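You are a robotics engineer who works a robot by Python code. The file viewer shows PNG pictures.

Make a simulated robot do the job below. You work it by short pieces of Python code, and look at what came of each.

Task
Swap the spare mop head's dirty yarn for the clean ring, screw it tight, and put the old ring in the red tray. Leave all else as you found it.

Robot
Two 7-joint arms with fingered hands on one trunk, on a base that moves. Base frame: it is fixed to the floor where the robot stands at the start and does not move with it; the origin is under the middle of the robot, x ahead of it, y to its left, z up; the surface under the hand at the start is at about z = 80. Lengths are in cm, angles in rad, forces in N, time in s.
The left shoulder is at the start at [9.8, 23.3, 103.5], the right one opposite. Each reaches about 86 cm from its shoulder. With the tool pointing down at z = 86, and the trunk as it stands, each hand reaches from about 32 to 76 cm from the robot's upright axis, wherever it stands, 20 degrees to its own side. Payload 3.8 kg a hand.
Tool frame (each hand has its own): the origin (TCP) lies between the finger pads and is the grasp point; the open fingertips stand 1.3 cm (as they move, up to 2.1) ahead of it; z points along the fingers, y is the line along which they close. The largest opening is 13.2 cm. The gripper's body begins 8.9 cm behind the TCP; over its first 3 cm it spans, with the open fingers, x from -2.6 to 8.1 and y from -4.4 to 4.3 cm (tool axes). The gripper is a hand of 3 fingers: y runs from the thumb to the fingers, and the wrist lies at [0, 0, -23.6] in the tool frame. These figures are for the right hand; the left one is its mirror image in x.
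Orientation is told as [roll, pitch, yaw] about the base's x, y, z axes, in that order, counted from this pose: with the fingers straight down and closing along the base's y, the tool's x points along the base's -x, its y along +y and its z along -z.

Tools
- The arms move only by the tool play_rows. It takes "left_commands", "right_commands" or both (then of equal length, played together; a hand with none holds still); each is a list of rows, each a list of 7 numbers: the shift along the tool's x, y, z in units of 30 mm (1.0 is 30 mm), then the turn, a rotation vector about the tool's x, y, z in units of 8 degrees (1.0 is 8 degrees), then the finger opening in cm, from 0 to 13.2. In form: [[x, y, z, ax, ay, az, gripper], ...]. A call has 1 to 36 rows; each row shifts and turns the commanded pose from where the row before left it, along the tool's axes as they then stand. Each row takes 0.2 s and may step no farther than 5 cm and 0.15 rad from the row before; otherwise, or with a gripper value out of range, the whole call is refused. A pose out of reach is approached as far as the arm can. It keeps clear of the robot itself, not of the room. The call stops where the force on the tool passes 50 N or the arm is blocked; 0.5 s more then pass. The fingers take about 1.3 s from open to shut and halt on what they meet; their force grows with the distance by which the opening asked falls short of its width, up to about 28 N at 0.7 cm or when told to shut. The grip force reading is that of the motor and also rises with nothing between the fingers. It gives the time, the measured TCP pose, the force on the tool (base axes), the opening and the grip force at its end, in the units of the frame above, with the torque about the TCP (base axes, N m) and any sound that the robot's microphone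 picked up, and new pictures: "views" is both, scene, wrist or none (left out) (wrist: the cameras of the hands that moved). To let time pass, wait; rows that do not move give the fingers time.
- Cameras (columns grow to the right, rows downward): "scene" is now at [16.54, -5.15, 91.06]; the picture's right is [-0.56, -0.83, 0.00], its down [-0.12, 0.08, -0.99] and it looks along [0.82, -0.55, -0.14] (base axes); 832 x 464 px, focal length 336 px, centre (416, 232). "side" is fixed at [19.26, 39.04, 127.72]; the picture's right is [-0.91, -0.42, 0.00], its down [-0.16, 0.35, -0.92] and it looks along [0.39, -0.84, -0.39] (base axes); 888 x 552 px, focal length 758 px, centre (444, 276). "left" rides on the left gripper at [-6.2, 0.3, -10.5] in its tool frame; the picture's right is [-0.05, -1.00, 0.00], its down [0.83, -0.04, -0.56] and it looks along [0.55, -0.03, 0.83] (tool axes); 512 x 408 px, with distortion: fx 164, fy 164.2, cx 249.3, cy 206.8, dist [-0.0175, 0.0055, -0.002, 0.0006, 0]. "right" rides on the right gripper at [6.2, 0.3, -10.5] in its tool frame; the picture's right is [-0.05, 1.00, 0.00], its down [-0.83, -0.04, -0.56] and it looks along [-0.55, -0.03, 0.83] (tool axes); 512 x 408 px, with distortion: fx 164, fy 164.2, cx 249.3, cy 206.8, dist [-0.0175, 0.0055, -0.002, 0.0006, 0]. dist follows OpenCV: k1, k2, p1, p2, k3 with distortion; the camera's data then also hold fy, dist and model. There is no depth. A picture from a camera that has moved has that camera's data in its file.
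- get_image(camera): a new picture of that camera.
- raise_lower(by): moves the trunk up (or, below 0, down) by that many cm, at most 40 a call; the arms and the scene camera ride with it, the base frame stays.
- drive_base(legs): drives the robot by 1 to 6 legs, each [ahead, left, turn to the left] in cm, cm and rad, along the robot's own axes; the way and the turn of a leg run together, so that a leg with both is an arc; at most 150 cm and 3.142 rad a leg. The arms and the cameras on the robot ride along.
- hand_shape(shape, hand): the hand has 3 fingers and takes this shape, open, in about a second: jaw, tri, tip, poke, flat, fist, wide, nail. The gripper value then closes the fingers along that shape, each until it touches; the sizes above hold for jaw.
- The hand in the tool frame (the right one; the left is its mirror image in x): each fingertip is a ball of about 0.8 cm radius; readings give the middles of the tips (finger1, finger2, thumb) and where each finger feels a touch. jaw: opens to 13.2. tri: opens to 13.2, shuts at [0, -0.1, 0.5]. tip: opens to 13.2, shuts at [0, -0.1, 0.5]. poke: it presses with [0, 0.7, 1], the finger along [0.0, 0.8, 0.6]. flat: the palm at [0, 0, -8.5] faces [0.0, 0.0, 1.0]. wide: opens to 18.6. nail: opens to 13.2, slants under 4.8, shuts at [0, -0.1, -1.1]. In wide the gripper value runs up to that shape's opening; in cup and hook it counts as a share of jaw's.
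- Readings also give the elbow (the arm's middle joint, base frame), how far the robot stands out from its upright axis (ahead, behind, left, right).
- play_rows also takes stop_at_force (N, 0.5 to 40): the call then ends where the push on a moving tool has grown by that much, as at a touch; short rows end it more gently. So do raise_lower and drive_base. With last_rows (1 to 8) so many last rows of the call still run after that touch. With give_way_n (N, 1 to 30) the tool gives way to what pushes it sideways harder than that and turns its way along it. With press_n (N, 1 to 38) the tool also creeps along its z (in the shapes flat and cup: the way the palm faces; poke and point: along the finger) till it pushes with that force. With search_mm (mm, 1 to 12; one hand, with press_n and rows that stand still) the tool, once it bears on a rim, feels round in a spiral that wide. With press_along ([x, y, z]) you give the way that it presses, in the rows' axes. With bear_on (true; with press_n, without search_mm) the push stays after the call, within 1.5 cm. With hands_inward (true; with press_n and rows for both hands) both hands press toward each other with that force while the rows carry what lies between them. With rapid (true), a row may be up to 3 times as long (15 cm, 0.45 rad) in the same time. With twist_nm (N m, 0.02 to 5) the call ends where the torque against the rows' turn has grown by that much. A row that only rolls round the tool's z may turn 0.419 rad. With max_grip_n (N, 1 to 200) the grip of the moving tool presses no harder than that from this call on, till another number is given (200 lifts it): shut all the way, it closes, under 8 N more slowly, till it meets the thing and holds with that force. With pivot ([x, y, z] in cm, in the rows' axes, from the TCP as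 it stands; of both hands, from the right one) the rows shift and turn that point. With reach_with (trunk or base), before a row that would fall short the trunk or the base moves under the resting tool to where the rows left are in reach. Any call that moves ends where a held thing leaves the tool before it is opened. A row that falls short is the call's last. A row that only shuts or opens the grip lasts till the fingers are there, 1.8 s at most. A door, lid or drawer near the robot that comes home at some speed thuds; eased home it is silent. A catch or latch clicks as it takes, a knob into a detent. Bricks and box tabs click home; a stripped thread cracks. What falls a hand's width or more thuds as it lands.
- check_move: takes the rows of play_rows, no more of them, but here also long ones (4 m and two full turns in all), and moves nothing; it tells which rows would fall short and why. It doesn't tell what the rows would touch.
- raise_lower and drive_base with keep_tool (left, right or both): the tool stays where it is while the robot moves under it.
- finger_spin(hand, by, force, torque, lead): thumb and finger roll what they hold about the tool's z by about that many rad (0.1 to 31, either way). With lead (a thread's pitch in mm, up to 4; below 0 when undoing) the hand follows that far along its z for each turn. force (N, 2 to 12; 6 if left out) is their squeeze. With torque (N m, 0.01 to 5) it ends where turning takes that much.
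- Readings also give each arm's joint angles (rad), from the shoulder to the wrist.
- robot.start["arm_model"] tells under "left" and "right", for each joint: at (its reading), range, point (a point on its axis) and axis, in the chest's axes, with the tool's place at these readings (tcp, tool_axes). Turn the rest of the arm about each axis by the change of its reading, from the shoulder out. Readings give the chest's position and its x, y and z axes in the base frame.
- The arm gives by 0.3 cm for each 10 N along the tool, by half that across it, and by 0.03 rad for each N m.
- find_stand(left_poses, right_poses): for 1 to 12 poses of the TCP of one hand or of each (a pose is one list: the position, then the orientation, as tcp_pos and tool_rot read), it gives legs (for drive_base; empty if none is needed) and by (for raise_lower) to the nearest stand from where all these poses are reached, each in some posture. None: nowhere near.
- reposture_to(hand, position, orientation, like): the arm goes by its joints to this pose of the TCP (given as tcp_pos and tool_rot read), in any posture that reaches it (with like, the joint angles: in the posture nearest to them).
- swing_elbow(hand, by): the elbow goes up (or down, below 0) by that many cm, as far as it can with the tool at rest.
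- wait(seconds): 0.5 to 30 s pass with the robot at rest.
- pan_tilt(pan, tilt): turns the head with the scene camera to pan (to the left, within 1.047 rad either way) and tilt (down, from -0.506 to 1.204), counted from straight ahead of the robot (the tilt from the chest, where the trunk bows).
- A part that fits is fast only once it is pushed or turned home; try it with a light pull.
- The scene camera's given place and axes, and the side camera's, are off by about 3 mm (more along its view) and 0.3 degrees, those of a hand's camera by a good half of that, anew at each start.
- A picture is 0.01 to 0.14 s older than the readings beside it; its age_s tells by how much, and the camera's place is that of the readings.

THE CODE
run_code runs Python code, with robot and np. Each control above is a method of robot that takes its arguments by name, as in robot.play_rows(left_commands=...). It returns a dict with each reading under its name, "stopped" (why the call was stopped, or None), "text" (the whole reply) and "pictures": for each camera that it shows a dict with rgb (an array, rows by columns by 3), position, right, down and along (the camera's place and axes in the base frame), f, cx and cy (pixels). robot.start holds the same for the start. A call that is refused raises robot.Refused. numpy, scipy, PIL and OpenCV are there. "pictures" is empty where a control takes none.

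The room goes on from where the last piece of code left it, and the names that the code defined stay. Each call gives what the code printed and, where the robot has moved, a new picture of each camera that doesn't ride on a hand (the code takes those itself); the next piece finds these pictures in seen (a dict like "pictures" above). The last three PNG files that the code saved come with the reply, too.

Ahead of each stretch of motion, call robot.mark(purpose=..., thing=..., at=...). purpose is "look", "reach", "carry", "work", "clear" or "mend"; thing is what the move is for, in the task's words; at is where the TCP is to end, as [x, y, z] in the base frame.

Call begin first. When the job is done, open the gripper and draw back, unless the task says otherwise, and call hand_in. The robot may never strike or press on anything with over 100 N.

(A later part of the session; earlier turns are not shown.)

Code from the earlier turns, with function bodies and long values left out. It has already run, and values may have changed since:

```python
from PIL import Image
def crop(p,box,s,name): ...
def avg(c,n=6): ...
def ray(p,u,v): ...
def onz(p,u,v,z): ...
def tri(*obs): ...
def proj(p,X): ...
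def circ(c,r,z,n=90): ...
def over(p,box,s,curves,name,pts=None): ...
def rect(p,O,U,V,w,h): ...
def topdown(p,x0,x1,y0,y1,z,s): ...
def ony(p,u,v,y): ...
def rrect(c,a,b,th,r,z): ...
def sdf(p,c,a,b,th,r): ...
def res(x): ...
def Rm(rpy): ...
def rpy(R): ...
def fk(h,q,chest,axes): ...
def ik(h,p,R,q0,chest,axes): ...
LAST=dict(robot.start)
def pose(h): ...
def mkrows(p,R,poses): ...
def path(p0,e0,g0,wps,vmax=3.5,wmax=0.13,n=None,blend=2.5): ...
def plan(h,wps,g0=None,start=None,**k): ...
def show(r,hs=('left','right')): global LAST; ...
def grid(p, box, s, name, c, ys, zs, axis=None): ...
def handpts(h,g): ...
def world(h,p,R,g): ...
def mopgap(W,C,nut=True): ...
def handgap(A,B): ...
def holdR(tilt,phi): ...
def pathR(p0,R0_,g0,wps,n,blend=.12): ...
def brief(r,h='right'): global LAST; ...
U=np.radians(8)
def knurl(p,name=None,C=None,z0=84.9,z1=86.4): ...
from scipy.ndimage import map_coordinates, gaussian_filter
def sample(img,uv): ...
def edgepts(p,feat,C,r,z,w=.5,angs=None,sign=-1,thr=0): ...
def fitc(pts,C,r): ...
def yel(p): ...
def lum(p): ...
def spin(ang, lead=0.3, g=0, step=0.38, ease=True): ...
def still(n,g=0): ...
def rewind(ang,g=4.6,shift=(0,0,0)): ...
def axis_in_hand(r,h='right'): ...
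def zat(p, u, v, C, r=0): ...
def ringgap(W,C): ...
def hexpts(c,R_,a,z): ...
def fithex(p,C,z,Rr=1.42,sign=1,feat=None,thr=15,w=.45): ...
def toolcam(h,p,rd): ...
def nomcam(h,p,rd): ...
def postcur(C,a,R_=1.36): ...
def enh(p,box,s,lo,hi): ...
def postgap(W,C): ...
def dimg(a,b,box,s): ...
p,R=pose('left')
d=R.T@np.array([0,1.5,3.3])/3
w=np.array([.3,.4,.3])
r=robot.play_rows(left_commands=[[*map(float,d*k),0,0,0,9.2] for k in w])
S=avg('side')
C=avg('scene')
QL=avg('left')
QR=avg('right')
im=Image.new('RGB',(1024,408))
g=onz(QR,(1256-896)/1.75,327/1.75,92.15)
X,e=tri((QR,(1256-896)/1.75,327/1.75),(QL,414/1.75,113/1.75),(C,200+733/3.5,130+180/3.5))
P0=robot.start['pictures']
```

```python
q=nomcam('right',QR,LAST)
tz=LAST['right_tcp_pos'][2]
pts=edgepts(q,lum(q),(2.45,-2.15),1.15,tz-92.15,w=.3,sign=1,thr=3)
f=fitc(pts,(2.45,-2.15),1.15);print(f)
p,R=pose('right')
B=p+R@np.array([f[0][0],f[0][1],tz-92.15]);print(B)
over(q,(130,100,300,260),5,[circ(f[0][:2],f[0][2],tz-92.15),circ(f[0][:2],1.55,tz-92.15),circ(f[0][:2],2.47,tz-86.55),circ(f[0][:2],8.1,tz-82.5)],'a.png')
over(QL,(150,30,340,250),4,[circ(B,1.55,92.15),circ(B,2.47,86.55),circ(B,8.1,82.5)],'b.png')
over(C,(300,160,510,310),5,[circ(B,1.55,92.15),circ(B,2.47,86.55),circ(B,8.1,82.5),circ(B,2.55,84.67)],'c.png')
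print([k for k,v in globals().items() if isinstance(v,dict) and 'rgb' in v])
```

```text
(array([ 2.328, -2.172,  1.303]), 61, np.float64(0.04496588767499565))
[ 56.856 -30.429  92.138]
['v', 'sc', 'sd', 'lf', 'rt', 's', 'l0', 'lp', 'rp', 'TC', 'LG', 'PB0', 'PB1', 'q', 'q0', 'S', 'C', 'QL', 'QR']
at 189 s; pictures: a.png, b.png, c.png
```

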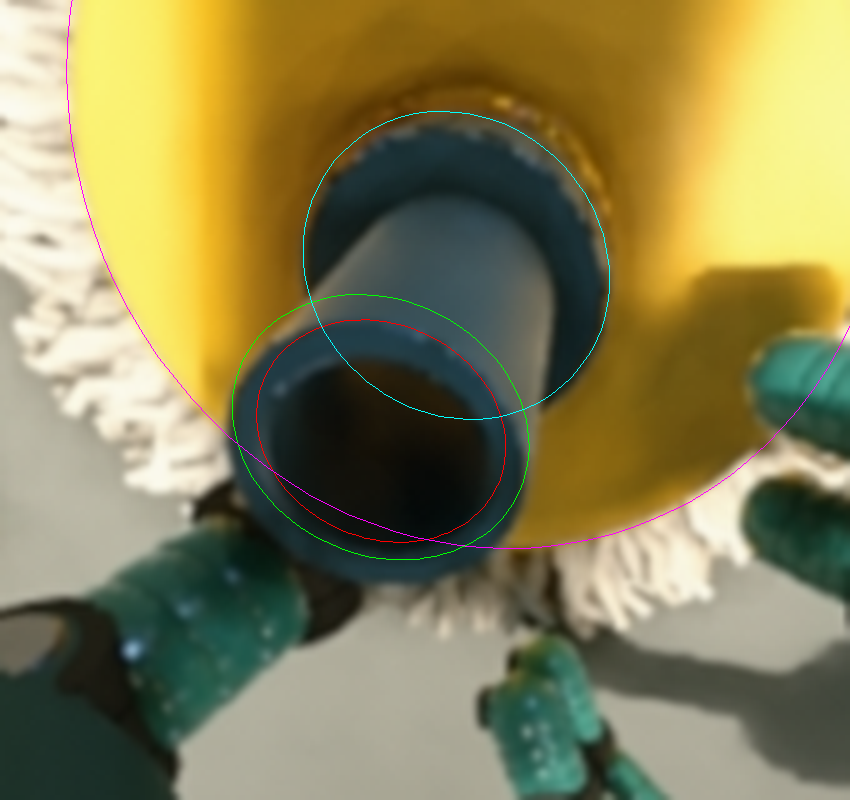

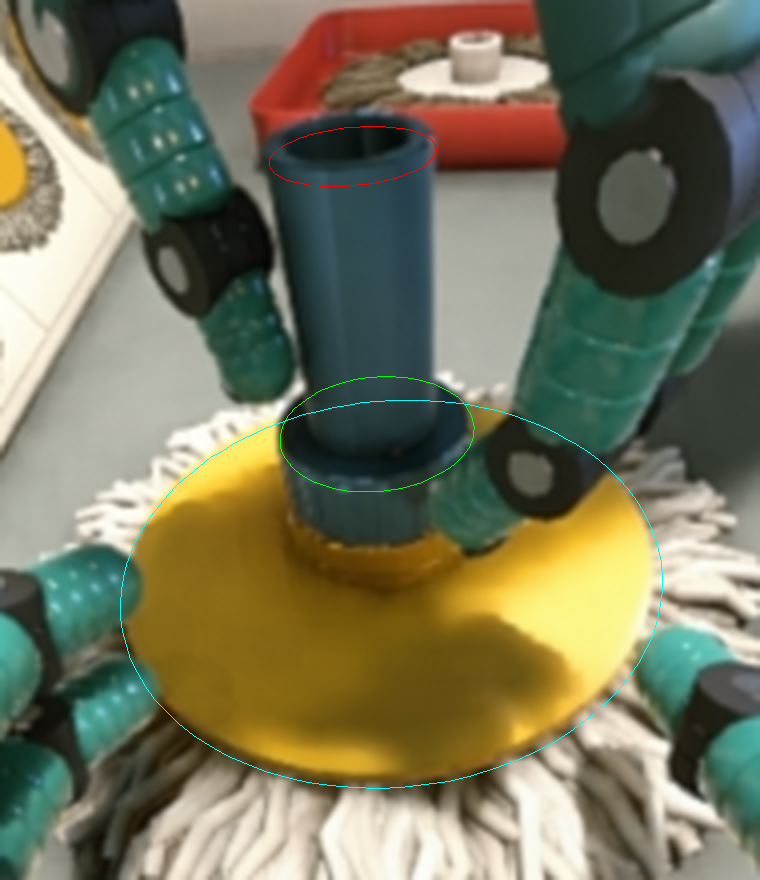

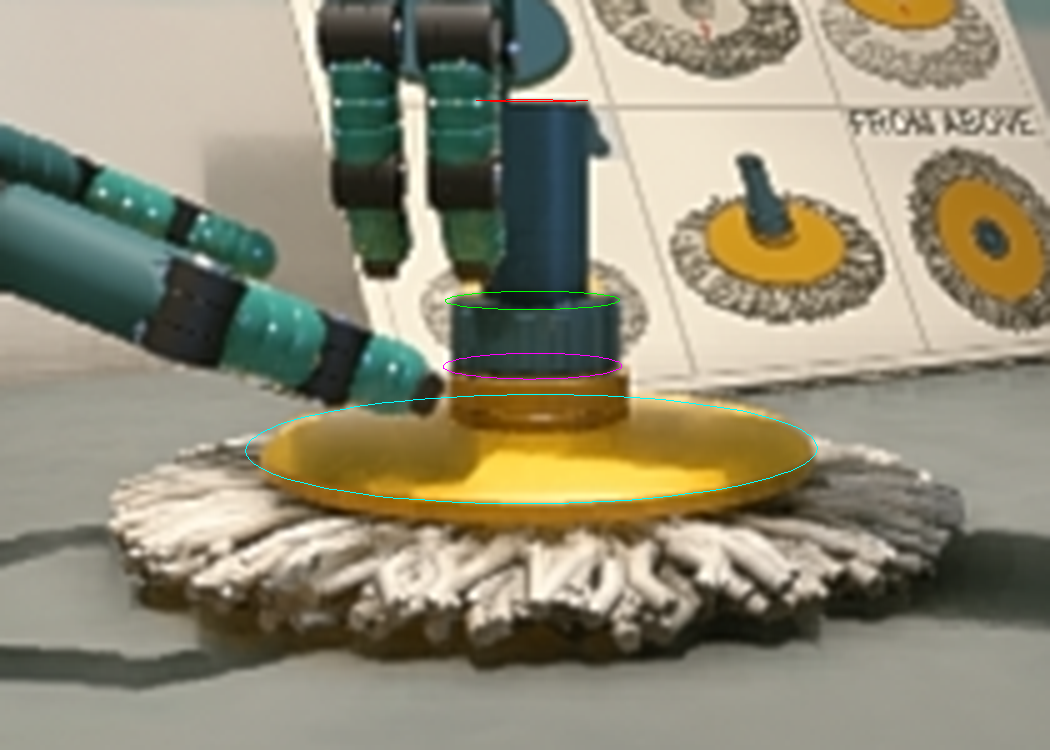

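```python
pts=edgepts(q,lum(q),(2.02,-2.2),1.15,tz-92.15,w=.22,sign=1,thr=3)
f=fitc(pts,(2.02,-2.2),1.15);print(f)
B=p+R@np.array([f[0][0],f[0][1]+.11,tz-92.15]);print(B)
pts=edgepts(q,yel(q),(2.0,-2.2),8.1,tz-82.5,w=.6,sign=-1,thr=20)
f2=fitc(pts,(2.0,-2.2),8.1);print(f2,p+R@np.array([f2[0][0],f2[0][1]+.11,tz-82.5]))
over(q,(130,20,320,260),4,[circ(f[0][:2],f[0][2],tz-92.15),circ(f[0][:2],1.55,tz-92.15),circ(f[0][:2],2.47,tz-86.55),circ(f[0][:2],8.1,tz-82.5)],'a.png')
over(QL,(150,30,340,250),4,[circ(B,1.55,92.15),circ(B,2.47,86.55),circ(B,8.1,82.5)],'b.png')
over(C,(300,160,510,310),5,[circ(B,1.55,92.15),circ(B,2.47,86.55),circ(B,8.1,82.5),circ(B,2.55,84.67)],'c.png')
```

```text
(array([ 2.064, -2.241,  1.183]), 72, np.float64(0.017607447594081838))
[ 56.992 -30.198  92.14 ]
(array([ 2.287, -2.282,  7.972]), 63, np.float64(0.03870303060386959)) [ 56.94  -30.357  82.489]
at 189 s; pictures: a.png, b.png, c.png
```

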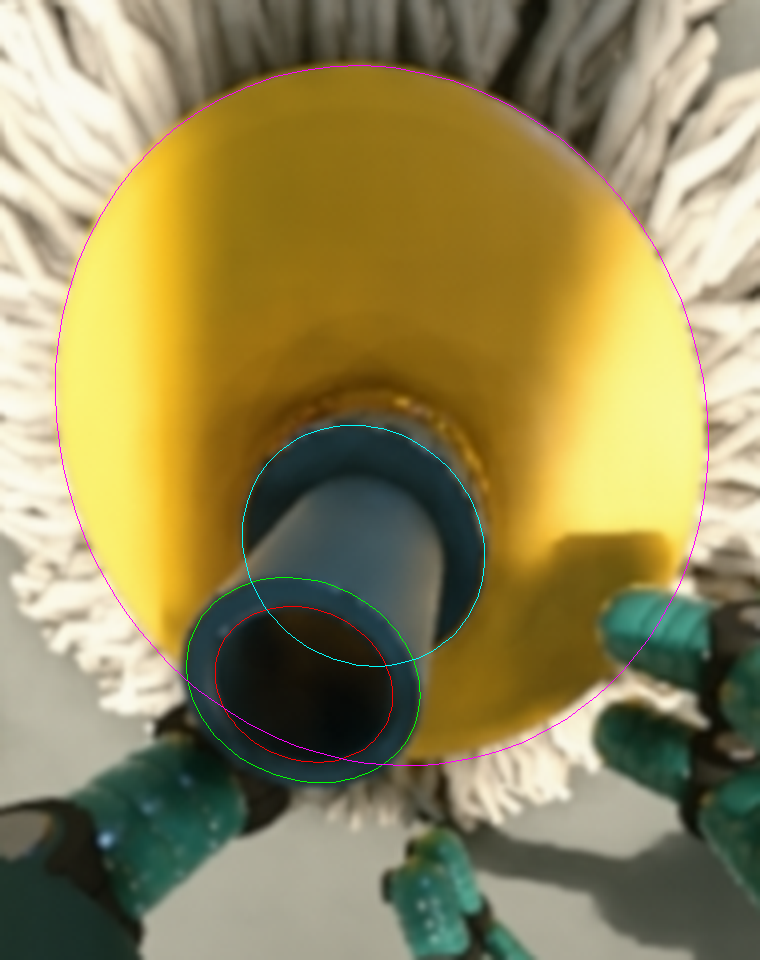

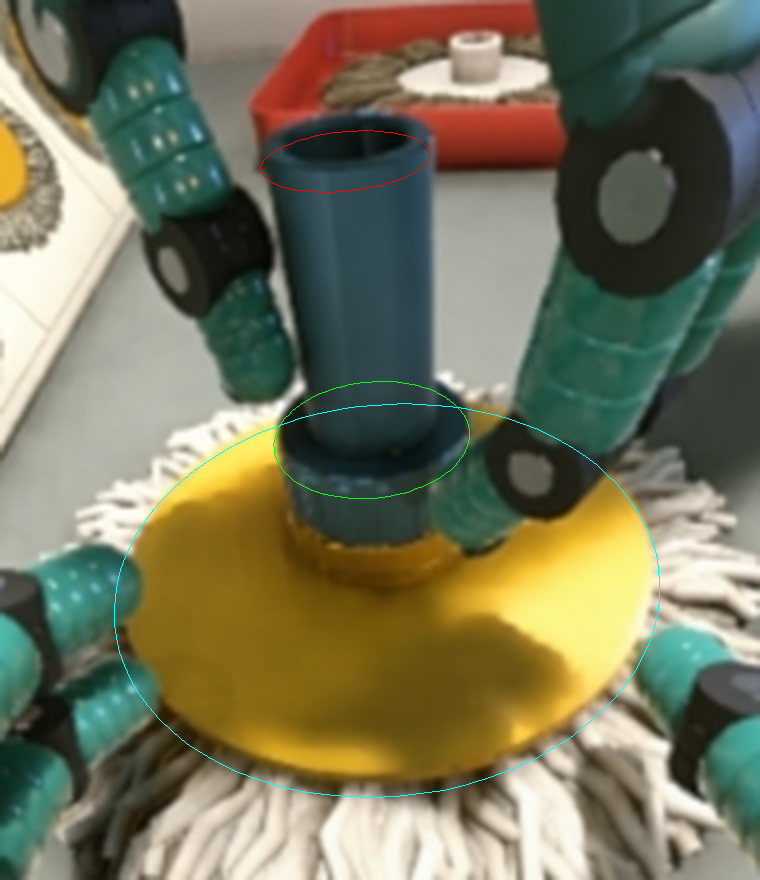

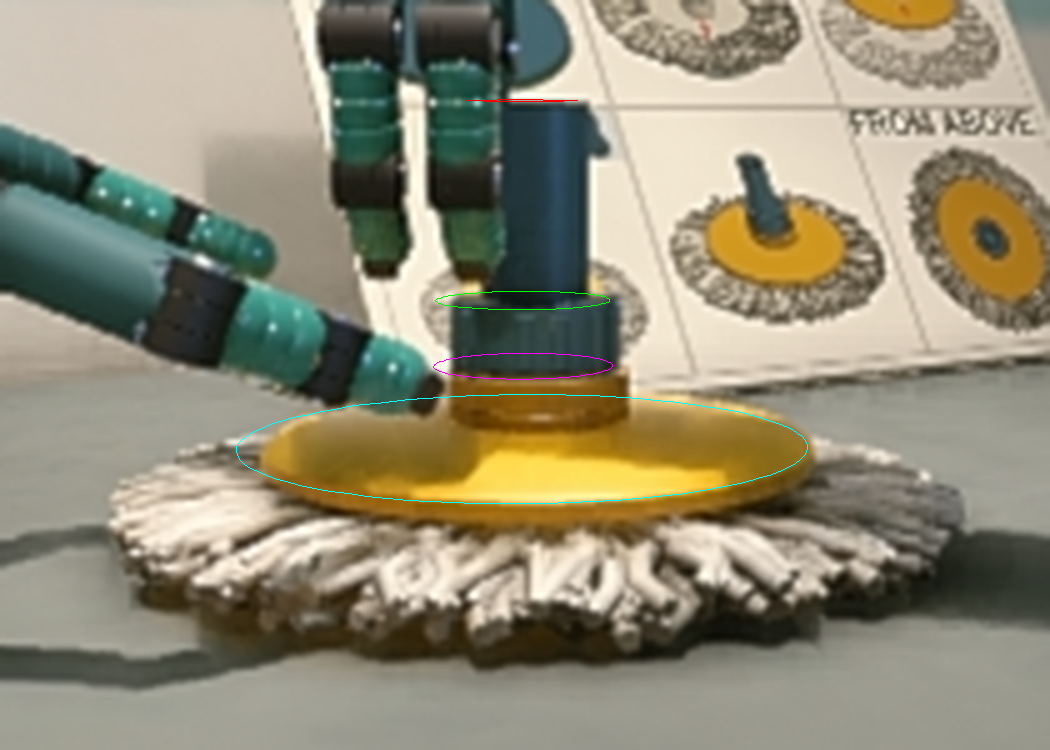

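```python
p,R=pose('right')
tgt=p+R@np.array([2.12,-2.22,0]);tgt[2]=88.3
print(tgt)
robot.mark(purpose='mend',thing='spare mop head',at=[float(v) for v in tgt])
mid=p+R@np.array([.55,-1.25,0]);mid[2]=89.0
rows=mkrows(p,R,pathR(p,R,4.8,[(mid,Rm([0,0,.887]),5.6,.45),(tgt,Rm([0,0,.887]),4.8,1)],5))
print(np.round(rows,2))
r=robot.play_rows(right_commands=rows);brief(r)
QR=avg('right');q=nomcam('right',QR,LAST);tz=LAST['right_tcp_pos'][2]
pts=edgepts(q,lum(q),(0,0),1.15,tz-92.15,w=.3,sign=1,thr=3)
f=fitc(pts,(0,0),1.15);print(f)
over(q,(150,100,350,330),4,[circ(f[0][:2],f[0][2],tz-92.15),circ(f[0][:2],1.55,tz-92.15),circ(f[0][:2],2.47,tz-86.55)],'a.png')
```

```text
[ 57.042 -30.286  88.3  ]
[[ 0.05 -0.12  0.04 -0.    0.01 -0.    5.02]
 [ 0.11 -0.23  0.07 -0.01  0.03 -0.    5.45]
 [ 0.25 -0.21  0.12 -0.    0.01 -0.    5.25]
 [ 0.21 -0.13  0.09  0.    0.    0.    4.94]
 [ 0.09 -0.06  0.04  0.    0.    0.    4.8 ]]
190.9 None pos [56.95, -30.34, 88.19] rot [0.003, 0.003, 0.886] F [0.0, 0.3, 0.4] None M [0.03, -0.03, 0.01] open 4.78 grip 0.1 | other F [-0.3, 0.3, 0.4] M [-0.05, 0.03, 0.02] {}
    tips [[1.21, 3.17, 0.49], [-1.22, 3.16, 0.51], [-0.01, -3.31, 0.5]] touch None
(array([-0.163,  0.078,  1.168]), 66, np.float64(0.009557269822405012))
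at 191 s; pictures: scene, side, a.png
```

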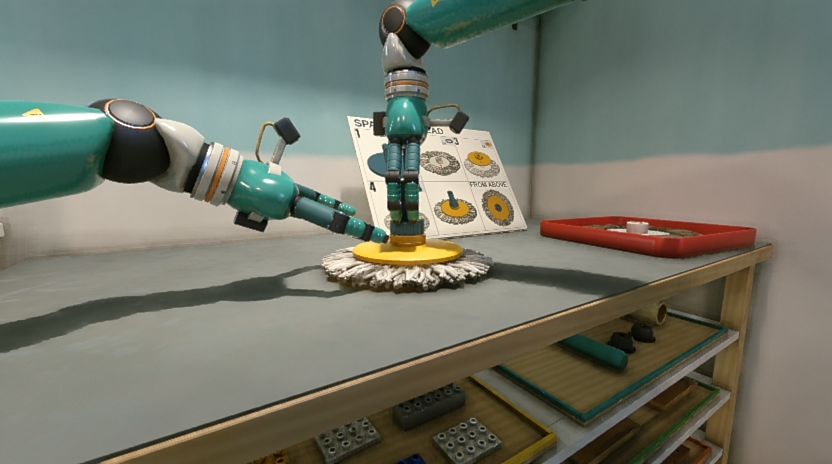

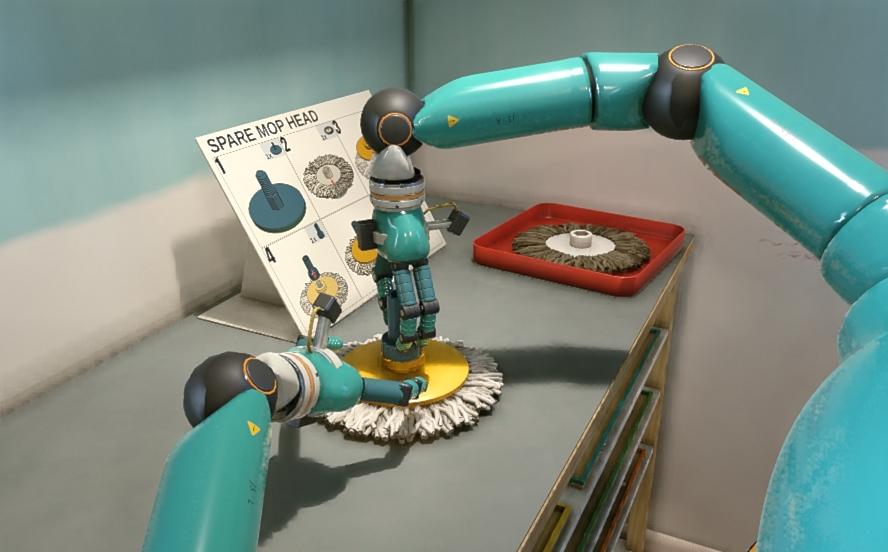

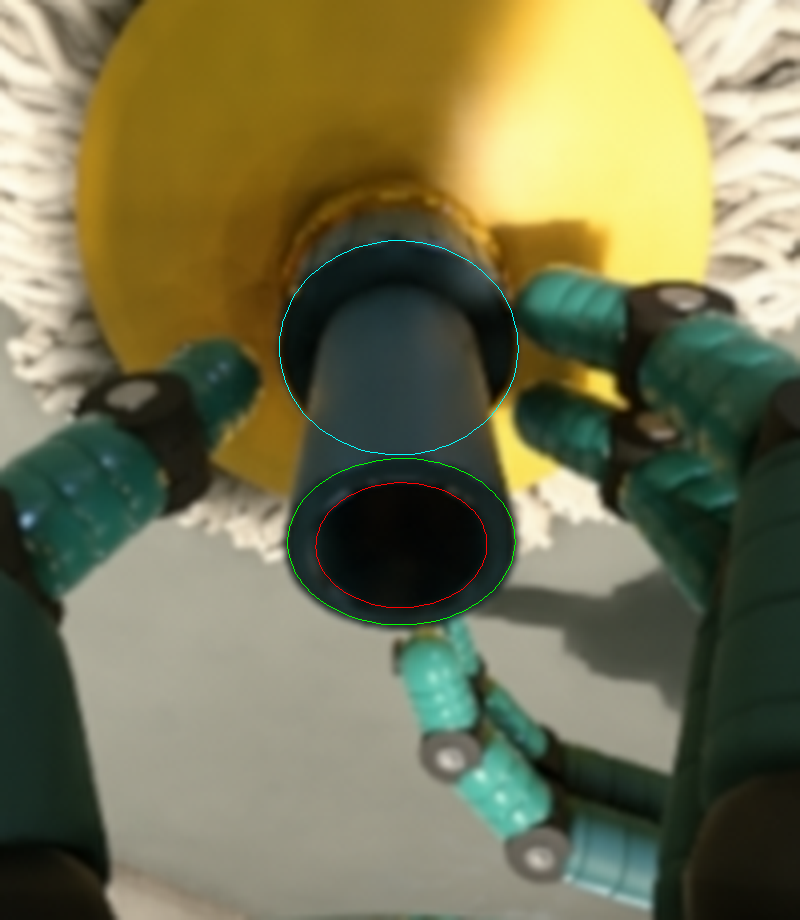

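```python
robot.mark(purpose='mend',thing='spare mop head',at=[57.0,-30.25,89.0])
r=robot.play_rows(right_commands=[[-.15/3,.04/3,0,0,0,0,4.2],[0,0,0,0,0,0,0]],max_grip_n=18);brief(r)
for i in range(5):
    x=robot.get_image(camera='right');print({k:x[k] for k in x if k in('time','right_force','right_moment','right_tcp_pos')})
QR=avg('right',3);crop(QR,(100,20,400,330),3,'a.png')
```

```text
192.4 None pos [56.96, -30.12, 88.25] rot [0.007, 0.005, 0.888] F [0.0, 0.5, 1.0] None M [0.07, 0.07, -0.02] open 2.71 grip 17.4 | other F [0.3, -0.2, 0.0] M [-0.01, -0.02, 0.01] {}
    tips [[1.22, 2.4, 0.55], [-1.2, 2.4, 0.56], [0.0, -2.11, 0.41]] touch [[0.69, 2.28, 1.38], [-0.78, 2.22, 1.5], [0.16, -1.69, 0.56]]
{}
{}
{}
{}
{}
at 192 s; pictures: scene, side, a.png
```

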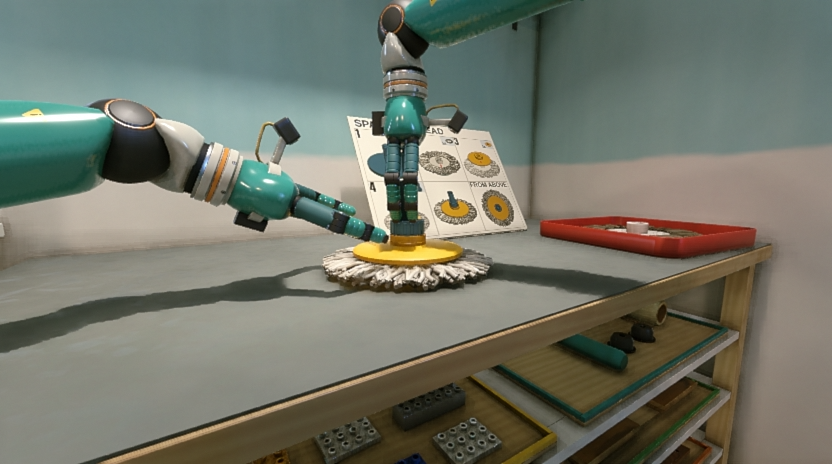

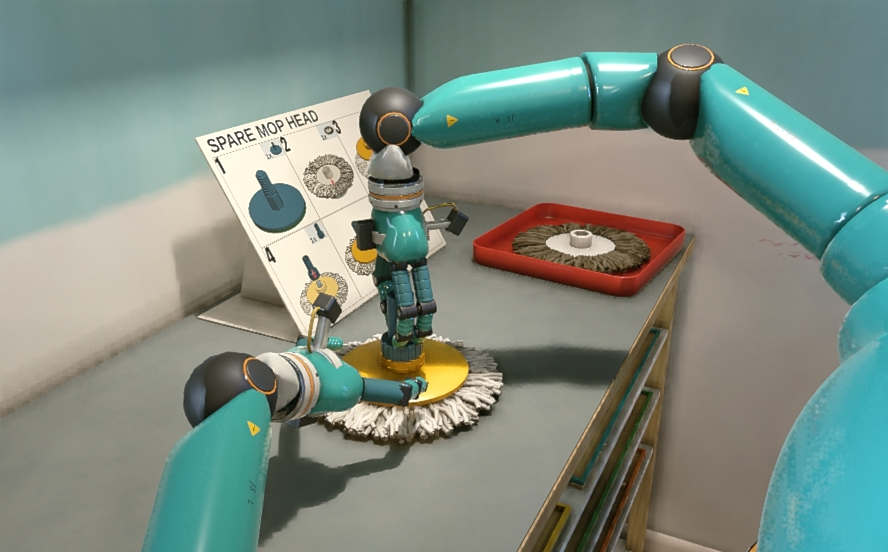

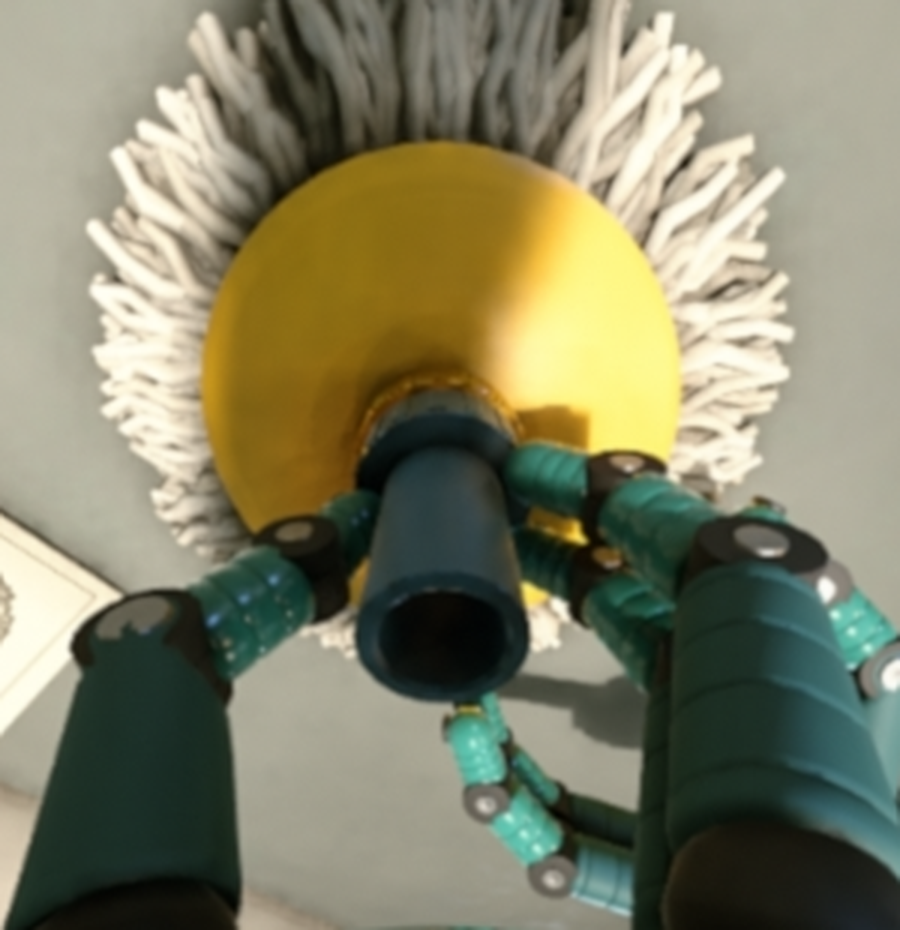

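```python
robot.mark(purpose='mend',thing='spare mop head',at=[56.96,-30.15,88.7])
r=robot.play_rows(right_commands=[[0,0,0,0,0,0,3.8],[0,0,-.45/3,0,0,0,3.8],[0,0,0,0,0,0,0]],max_grip_n=22);brief(r)
print(axis_in_hand(r))
```

```text
194.5 None pos [57.02, -30.25, 88.62] rot [0.006, 0.003, 0.889] F [1.2, -0.5, 0.3] None M [0.03, 0.03, 0.07] open 2.31 grip 22.0 | other F [-0.1, 0.0, 0.2] M [0.02, -0.01, 0.01] {}
    tips [[1.2, 1.87, 0.47], [-1.16, 1.81, 0.49], [0.04, -1.96, 0.38]] touch [[0.79, 1.52, 0.51], [-0.83, 1.26, 0.46], [0.06, -1.42, 0.46]]
[0.064 0.124]
at 194 s; pictures: scene, side
```

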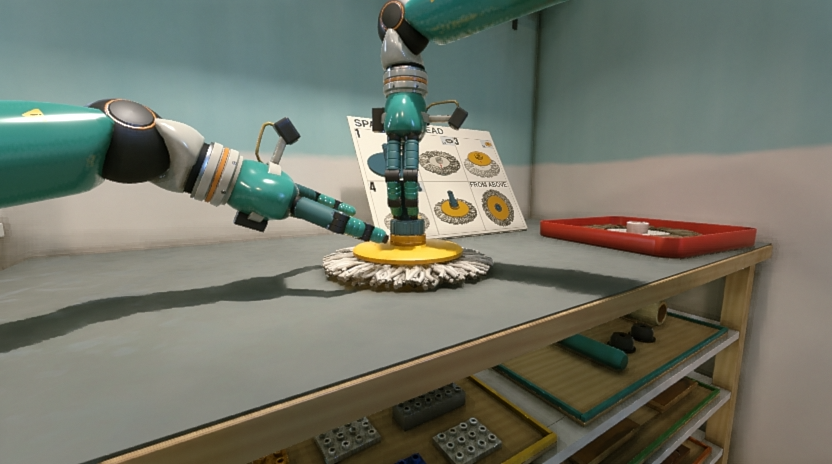

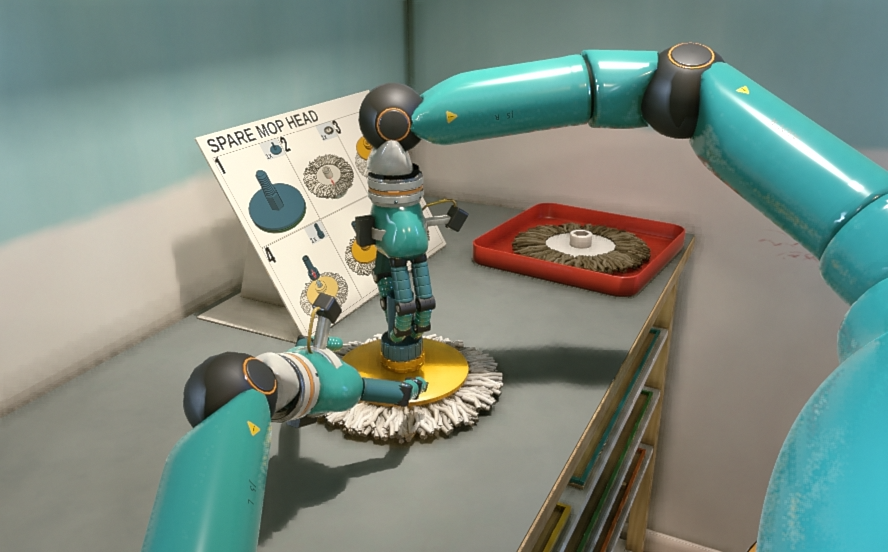

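```python
p,R=pose('right')
robot.mark(purpose='mend',thing='spare mop head',at=[56.05,-26.45,89.45])
tgt=np.array([56.08,-26.45,89.5])
rows=mkrows(p,R,pathR(p,R,0,[(p+[0,0,.85],R,0,.35),(tgt,R,0,1)],7,blend=.08))
r=robot.play_rows(right_commands=rows+still(3));brief(r)
C=avg('scene',3);QL=avg('left',3);crop(C,(280,160,510,310),5,'a.png');crop(QL,(120,30,380,300),3.5,'b.png')
```

```text
196.6 None pos [56.17, -26.28, 89.33] rot [0.006, 0.004, 0.886] F [-0.2, -0.2, -3.4] [-0.18, -0.26, -2.96] M [0.0, 0.0, 0.02] open 2.3 grip 21.4 | other F [0.4, 0.5, -0.9] M [0.0, 0.01, -0.01] {}
    tips [[1.2, 1.87, 0.47], [-1.16, 1.81, 0.49], [-0.03, -1.9, 0.3]] touch [[0.77, 1.55, 0.51], [-0.7, 1.45, 0.5], [0.11, -1.4, 0.45]]
at 197 s; pictures: scene, side, a.png, b.png
```

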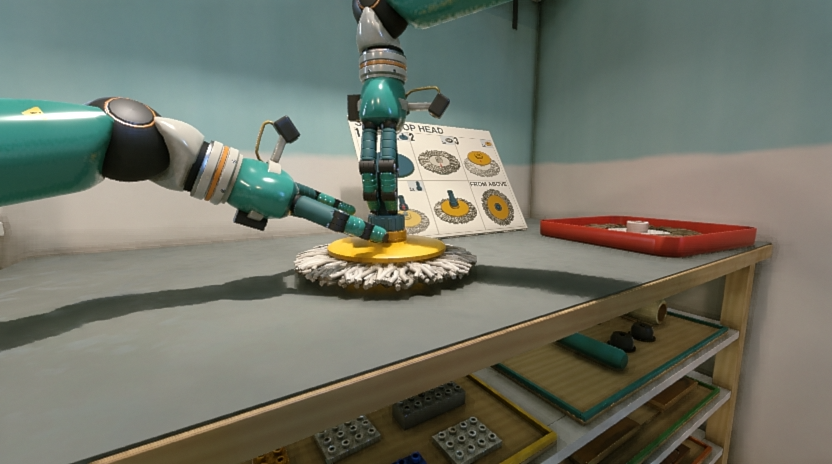

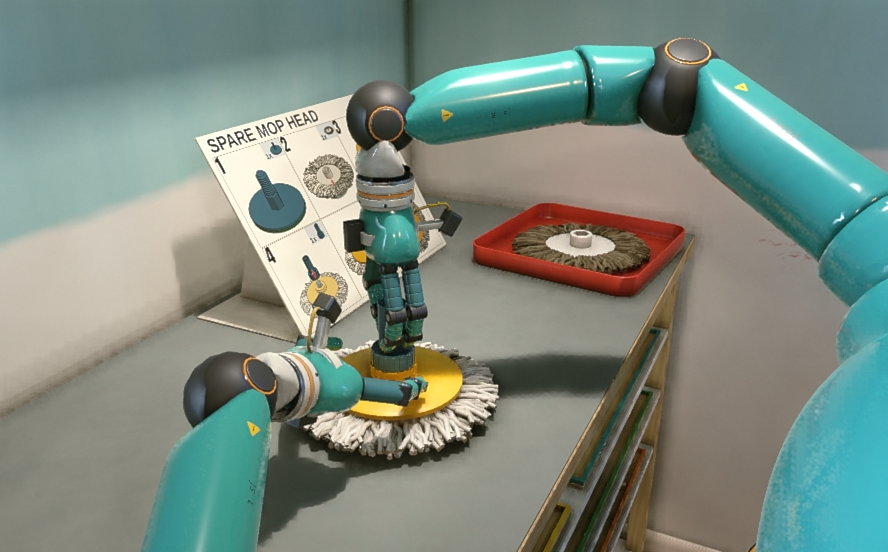

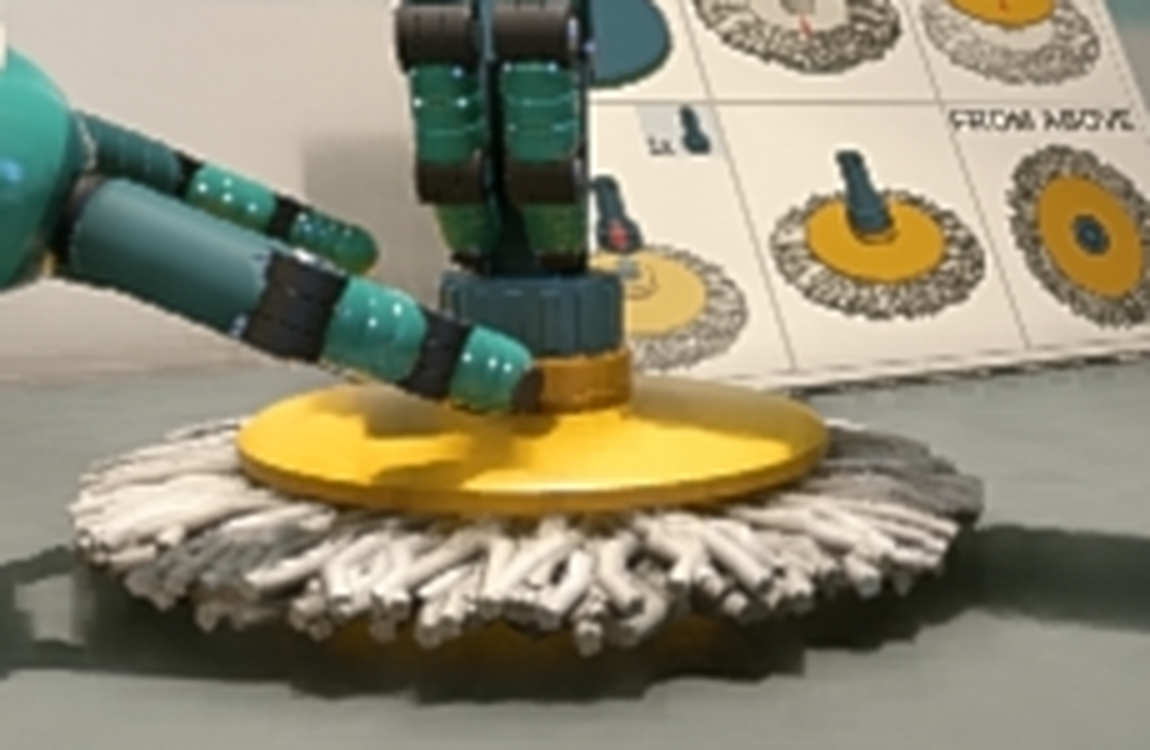

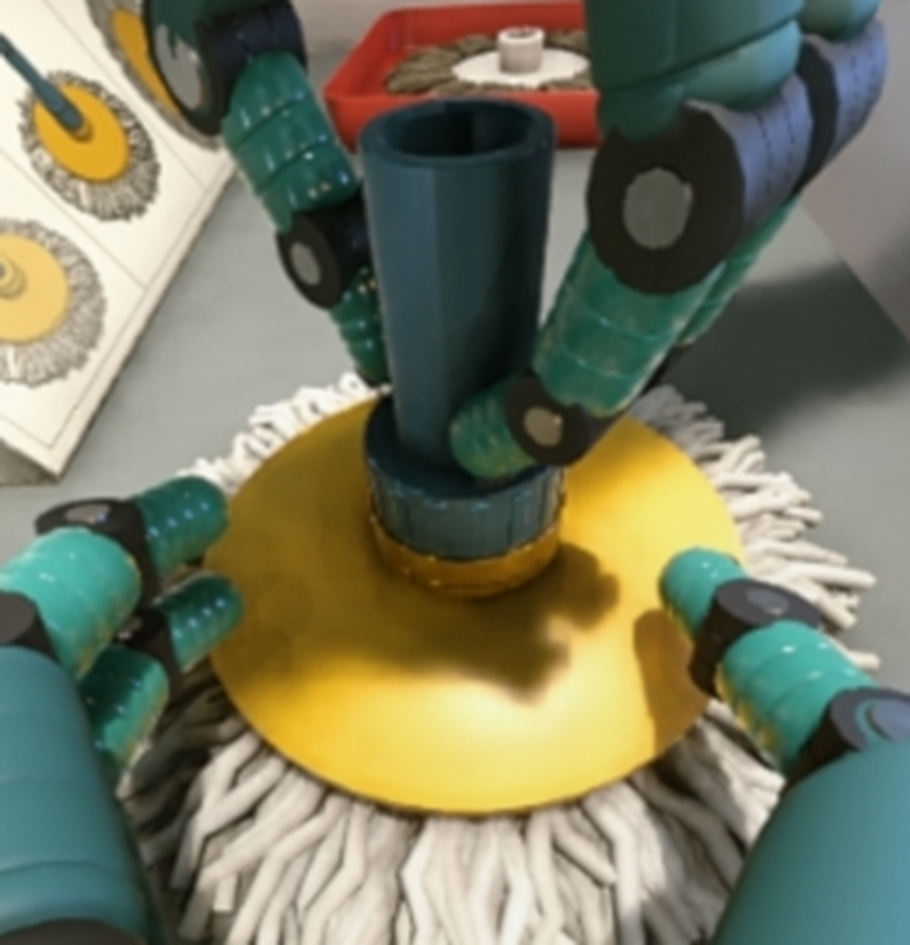

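```python
robot.mark(purpose='mend',thing='spare mop head',at=[56.1,-26.35,88.5])
p,R=pose('right');d=R.T@np.array([-.08,-.08,-.8])/3
r=robot.play_rows(right_commands=[[*map(float,d*k),0,0,0,0] for k in (.4,.4,.2)]);brief(r)
robot.mark(purpose='work',thing='socket of the spare mop head',at=[56.1,-26.35,88.4])
r=robot.play_rows(right_commands=still(5),press_n=20,bear_on=True,max_grip_n=200);brief(r)
print(r['text'])
QA=avg('left',3);QRA=avg('right',3);SA=avg('side',3);CA=avg('scene',3);crop(CA,(280,160,510,310),5,'a.png');crop(QA,(120,30,380,300),3.5,'b.png')
```

```text
197.6 None pos [56.02, -26.63, 88.56] rot [0.006, 0.004, 0.886] F [0.3, 1.5, -2.8] None M [0.01, 0.05, -0.02] open 2.3 grip 21.6 | other F [-0.3, 0.3, 0.0] M [0.01, -0.01, 0.01] {}
    tips [[1.2, 1.87, 0.47], [-1.16, 1.81, 0.49], [0.01, -1.97, 0.31]] touch [[0.82, 1.49, 0.54], [-0.85, 1.43, 0.52], [0.11, -1.41, 0.37]]
198.8 None pos [56.16, -26.38, 88.38] rot [0.001, -0.004, 0.885] F [-2.3, -3.6, 16.4] [-0.79, -2.4, 11.21] M [-0.01, 0.02, 0.04] open 2.36 grip 28.0 | other F [0.0, -0.5, 0.3] M [-0.01, -0.02, -0.03] {}
    tips [[1.21, 1.92, 0.38], [-1.27, 1.72, 0.39], [0.0, -1.9, 0.31]] touch [[0.94, 1.47, 0.41], [-0.82, 1.3, 0.37], [0.18, -1.43, 0.31]]
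time: 198.8
left_tcp_pos: [56.32, -22.52, 86.65]
left_tool_rot: [0.262, -1.171, -1.85]
left_force: [0.0, -0.5, 0.3]
left_mean force: [0.11, -0.32, -0.01]
left_moment: [-0.01, -0.02, -0.03]
left_opening: 9.21
left_grasp_force: 0.0
left_shape: jaw
left_fingertips: [[-1.21, 5.33, 0.47], [1.19, 5.47, 0.51], [0.0, -5.56, 0.43]]
left_joint angles: [1.653, 0.412, -0.846, 1.285, -1.395, 0.787, -2.428]
left_elbow: [39.82, 23.67, 90.62]
right_tcp_pos: [56.16, -26.38, 88.38]
right_tool_rot: [0.001, -0.004, 0.885]
right_force: [-2.3, -3.6, 16.4]
right_mean force: [-0.79, -2.4, 11.21]
right_still pressing with: 20
right_moment: [-0.01, 0.02, 0.04]
right_opening: 2.36
right_grasp_force: 28.0
right_shape: jaw
right_fingertips: [[1.21, 1.92, 0.38], [-1.27, 1.72, 0.39], [0.0, -1.9, 0.31]]
right_touch: [[0.94, 1.47, 0.41], [-0.82, 1.3, 0.37], [0.18, -1.43, 0.31]]
right_joint angles: [-0.672, 2.557, 1.223, 1.401, -1.11, 1.415, 1.293]
right_elbow: [30.51, -41.28, 114.99]
right joints allow a turn about the tool's z of: [1.571, -4.363]
trunk travel left (down, up): [-33.1, 15.1]
robot x, y, heading: [0.28, -0.5, -0.003]
stands out: [63.9, 28.3, 31.5, 49.2]
chest position: [4.98, 0.06, 102.88]
chest axes: [[0.861, -0.0001, -0.5086], [0.0001, 1.0, -0.0002], [0.5086, 0.0001, 0.861]]
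head pan, tilt: [-0.59, 0.141]
at 199 s; pictures: scene, side, a.png, b.png
```

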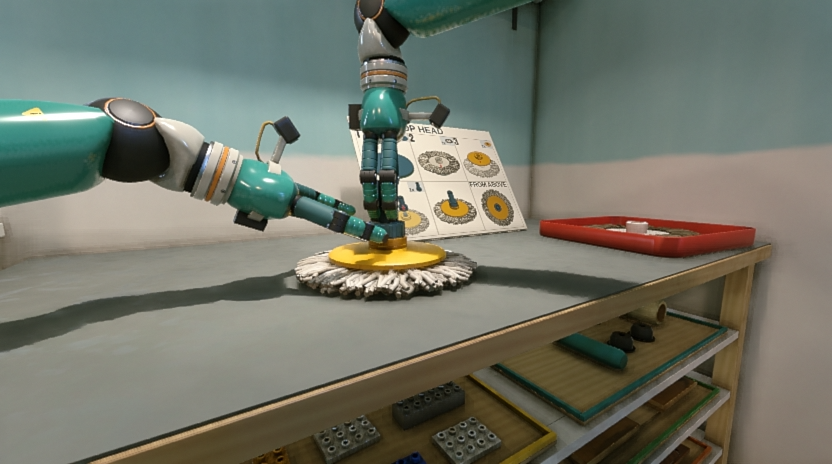

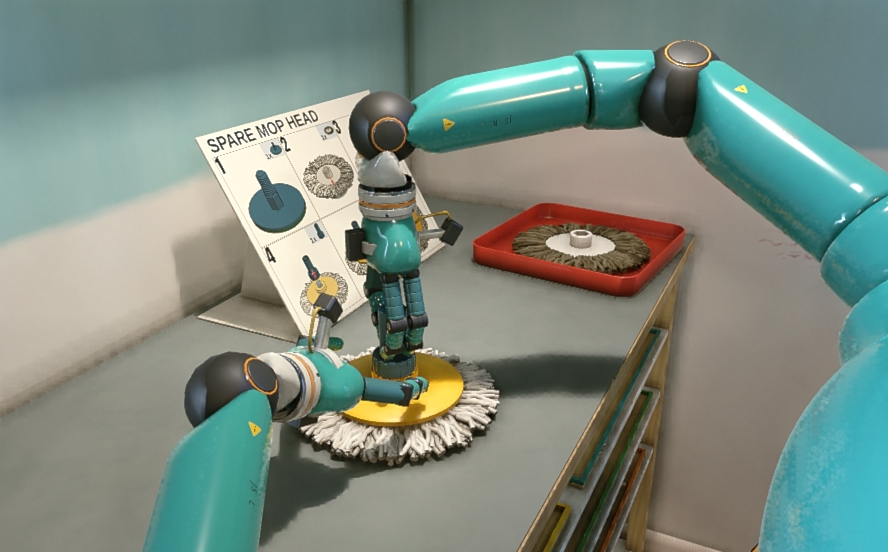

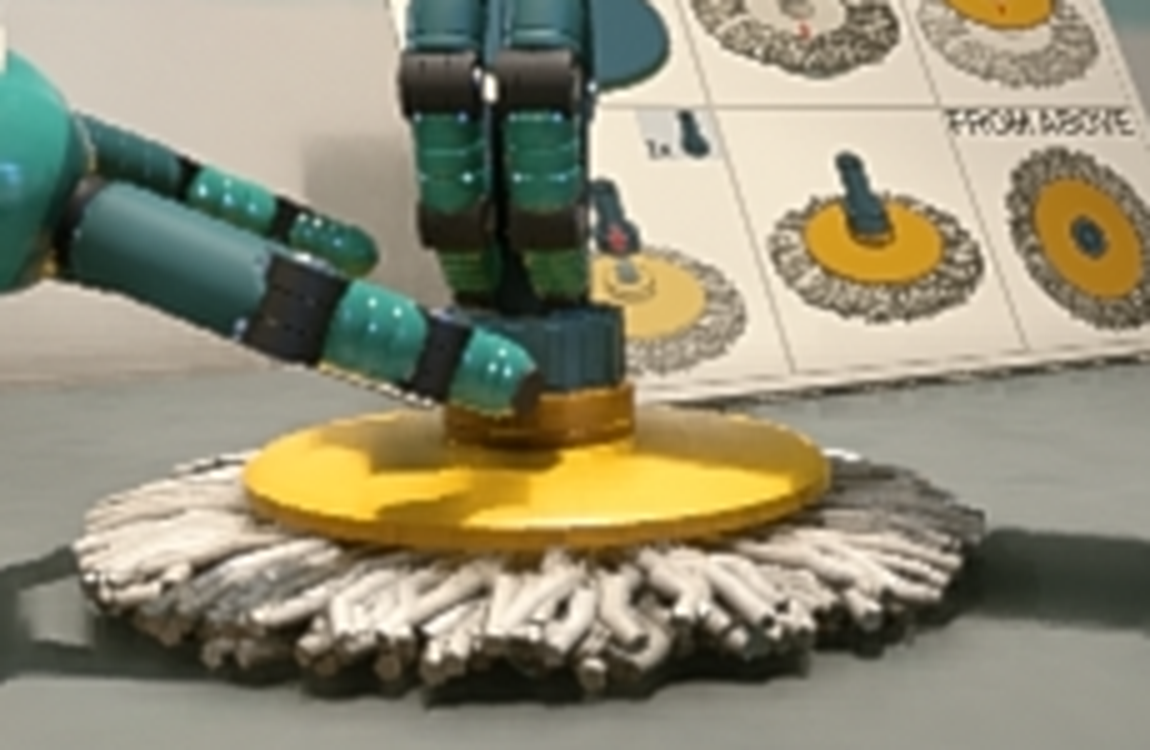

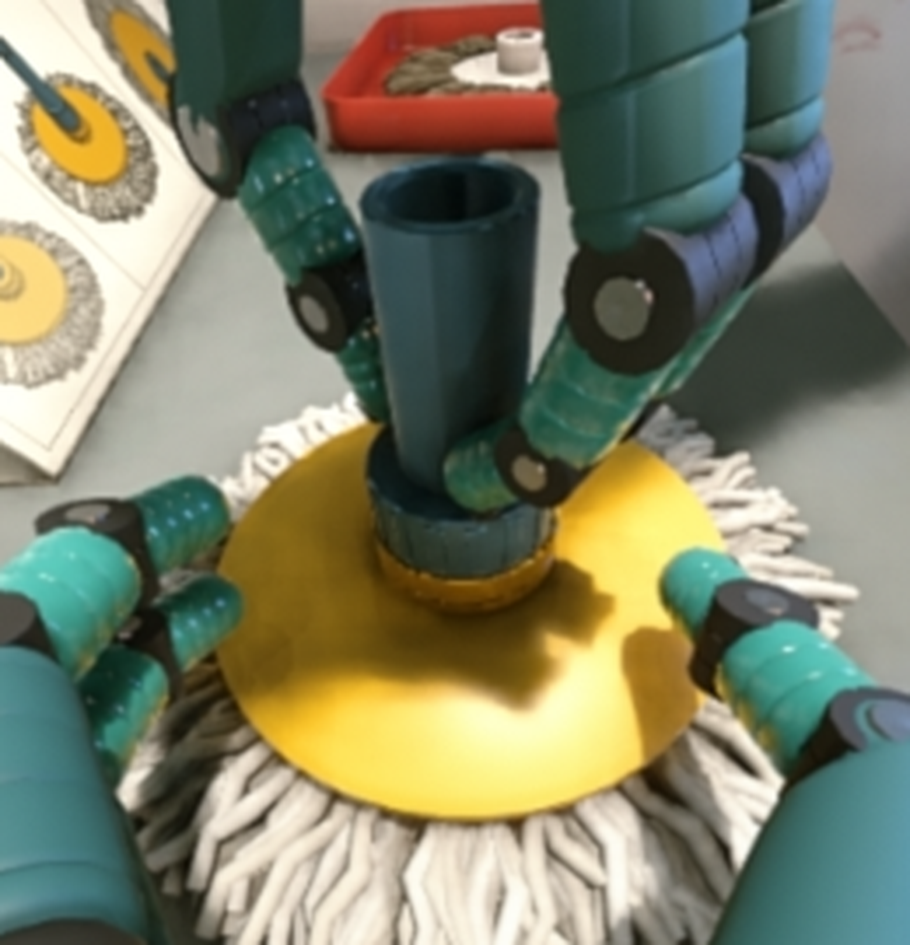

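```python
robot.mark(purpose='work',thing='socket of the spare mop head',at=[56.15,-26.4,88.35])
r=robot.play_rows(right_commands=[[0,0,0,0,0,.05/U,0]]*6,press_n=24,bear_on=True,twist_nm=.42);brief(r)
QB=avg('left',3);QRB=avg('right',3);SB=avg('side',3);CB=avg('scene',3)
def yarn_prof(p,c,z=81.6,r0=8.8,r1=11.3):
    A=np.radians(np.arange(0,360,.25));out=[]
    L=lum(p)
    for rr in np.linspace(r0,r1,8):
        uv=proj(p,np.c_[c[0]+rr*np.cos(A),c[1]+rr*np.sin(A),np.full(len(A),z)])
        out.append(sample(L,np.clip(uv,1,np.array(L.shape[::-1])-2)))
    o=np.array(out,float);return o-gaussian_filter(o,(0,16),mode='wrap')
def yarn_turn(p1,c1,p2,c2,a0,a1,span=45):
    a=yarn_prof(p1,c1);b=yarn_prof(p2,c2);idx=np.arange(int(a0*4),int(a1*4))
    sh=np.arange(-span*4,span*4+1);cc=[np.corrcoef(a[:,idx%1440].ravel(),b[:,(idx+s)%1440].ravel())[0,1] for s in sh]
    i=int(np.argmax(cc));return sh[i]/4,round(cc[i],2)
c=(56.1,-26.4)
print('yarn turn (deg, ccw +):',yarn_turn(QA,c,QB,c,60,120),yarn_turn(SA,c,SB,c,90,170),yarn_turn(CA,c,CB,c,110,200))
crop(CB,(280,160,510,310),5,'a.png');crop(QB,(120,30,380,300),3.5,'b.png')
```

```text
201.6 None pos [55.95, -26.33, 88.34] rot [-0.001, -0.01, 0.599] F [-0.4, -2.5, 21.7] None M [0.02, 0.13, 0.4] open 2.41 grip 27.6 | other F [0.3, 0.0, 0.1] M [0.02, 0.04, -0.04] {}
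    tips [[1.21, 1.92, 0.38], [-1.27, 1.72, 0.39], [0.0, -1.9, 0.31]] touch [[0.9, 1.43, 0.37], [-0.8, 1.27, 0.38], [0.11, -1.41, 0.28]]
yarn turn (deg, ccw +): (np.float64(-1.0), np.float64(0.87)) (np.float64(-2.25), np.float64(0.86)) (np.float64(-2.25), np.float64(0.87))
at 202 s; pictures: scene, side, a.png, b.png
```

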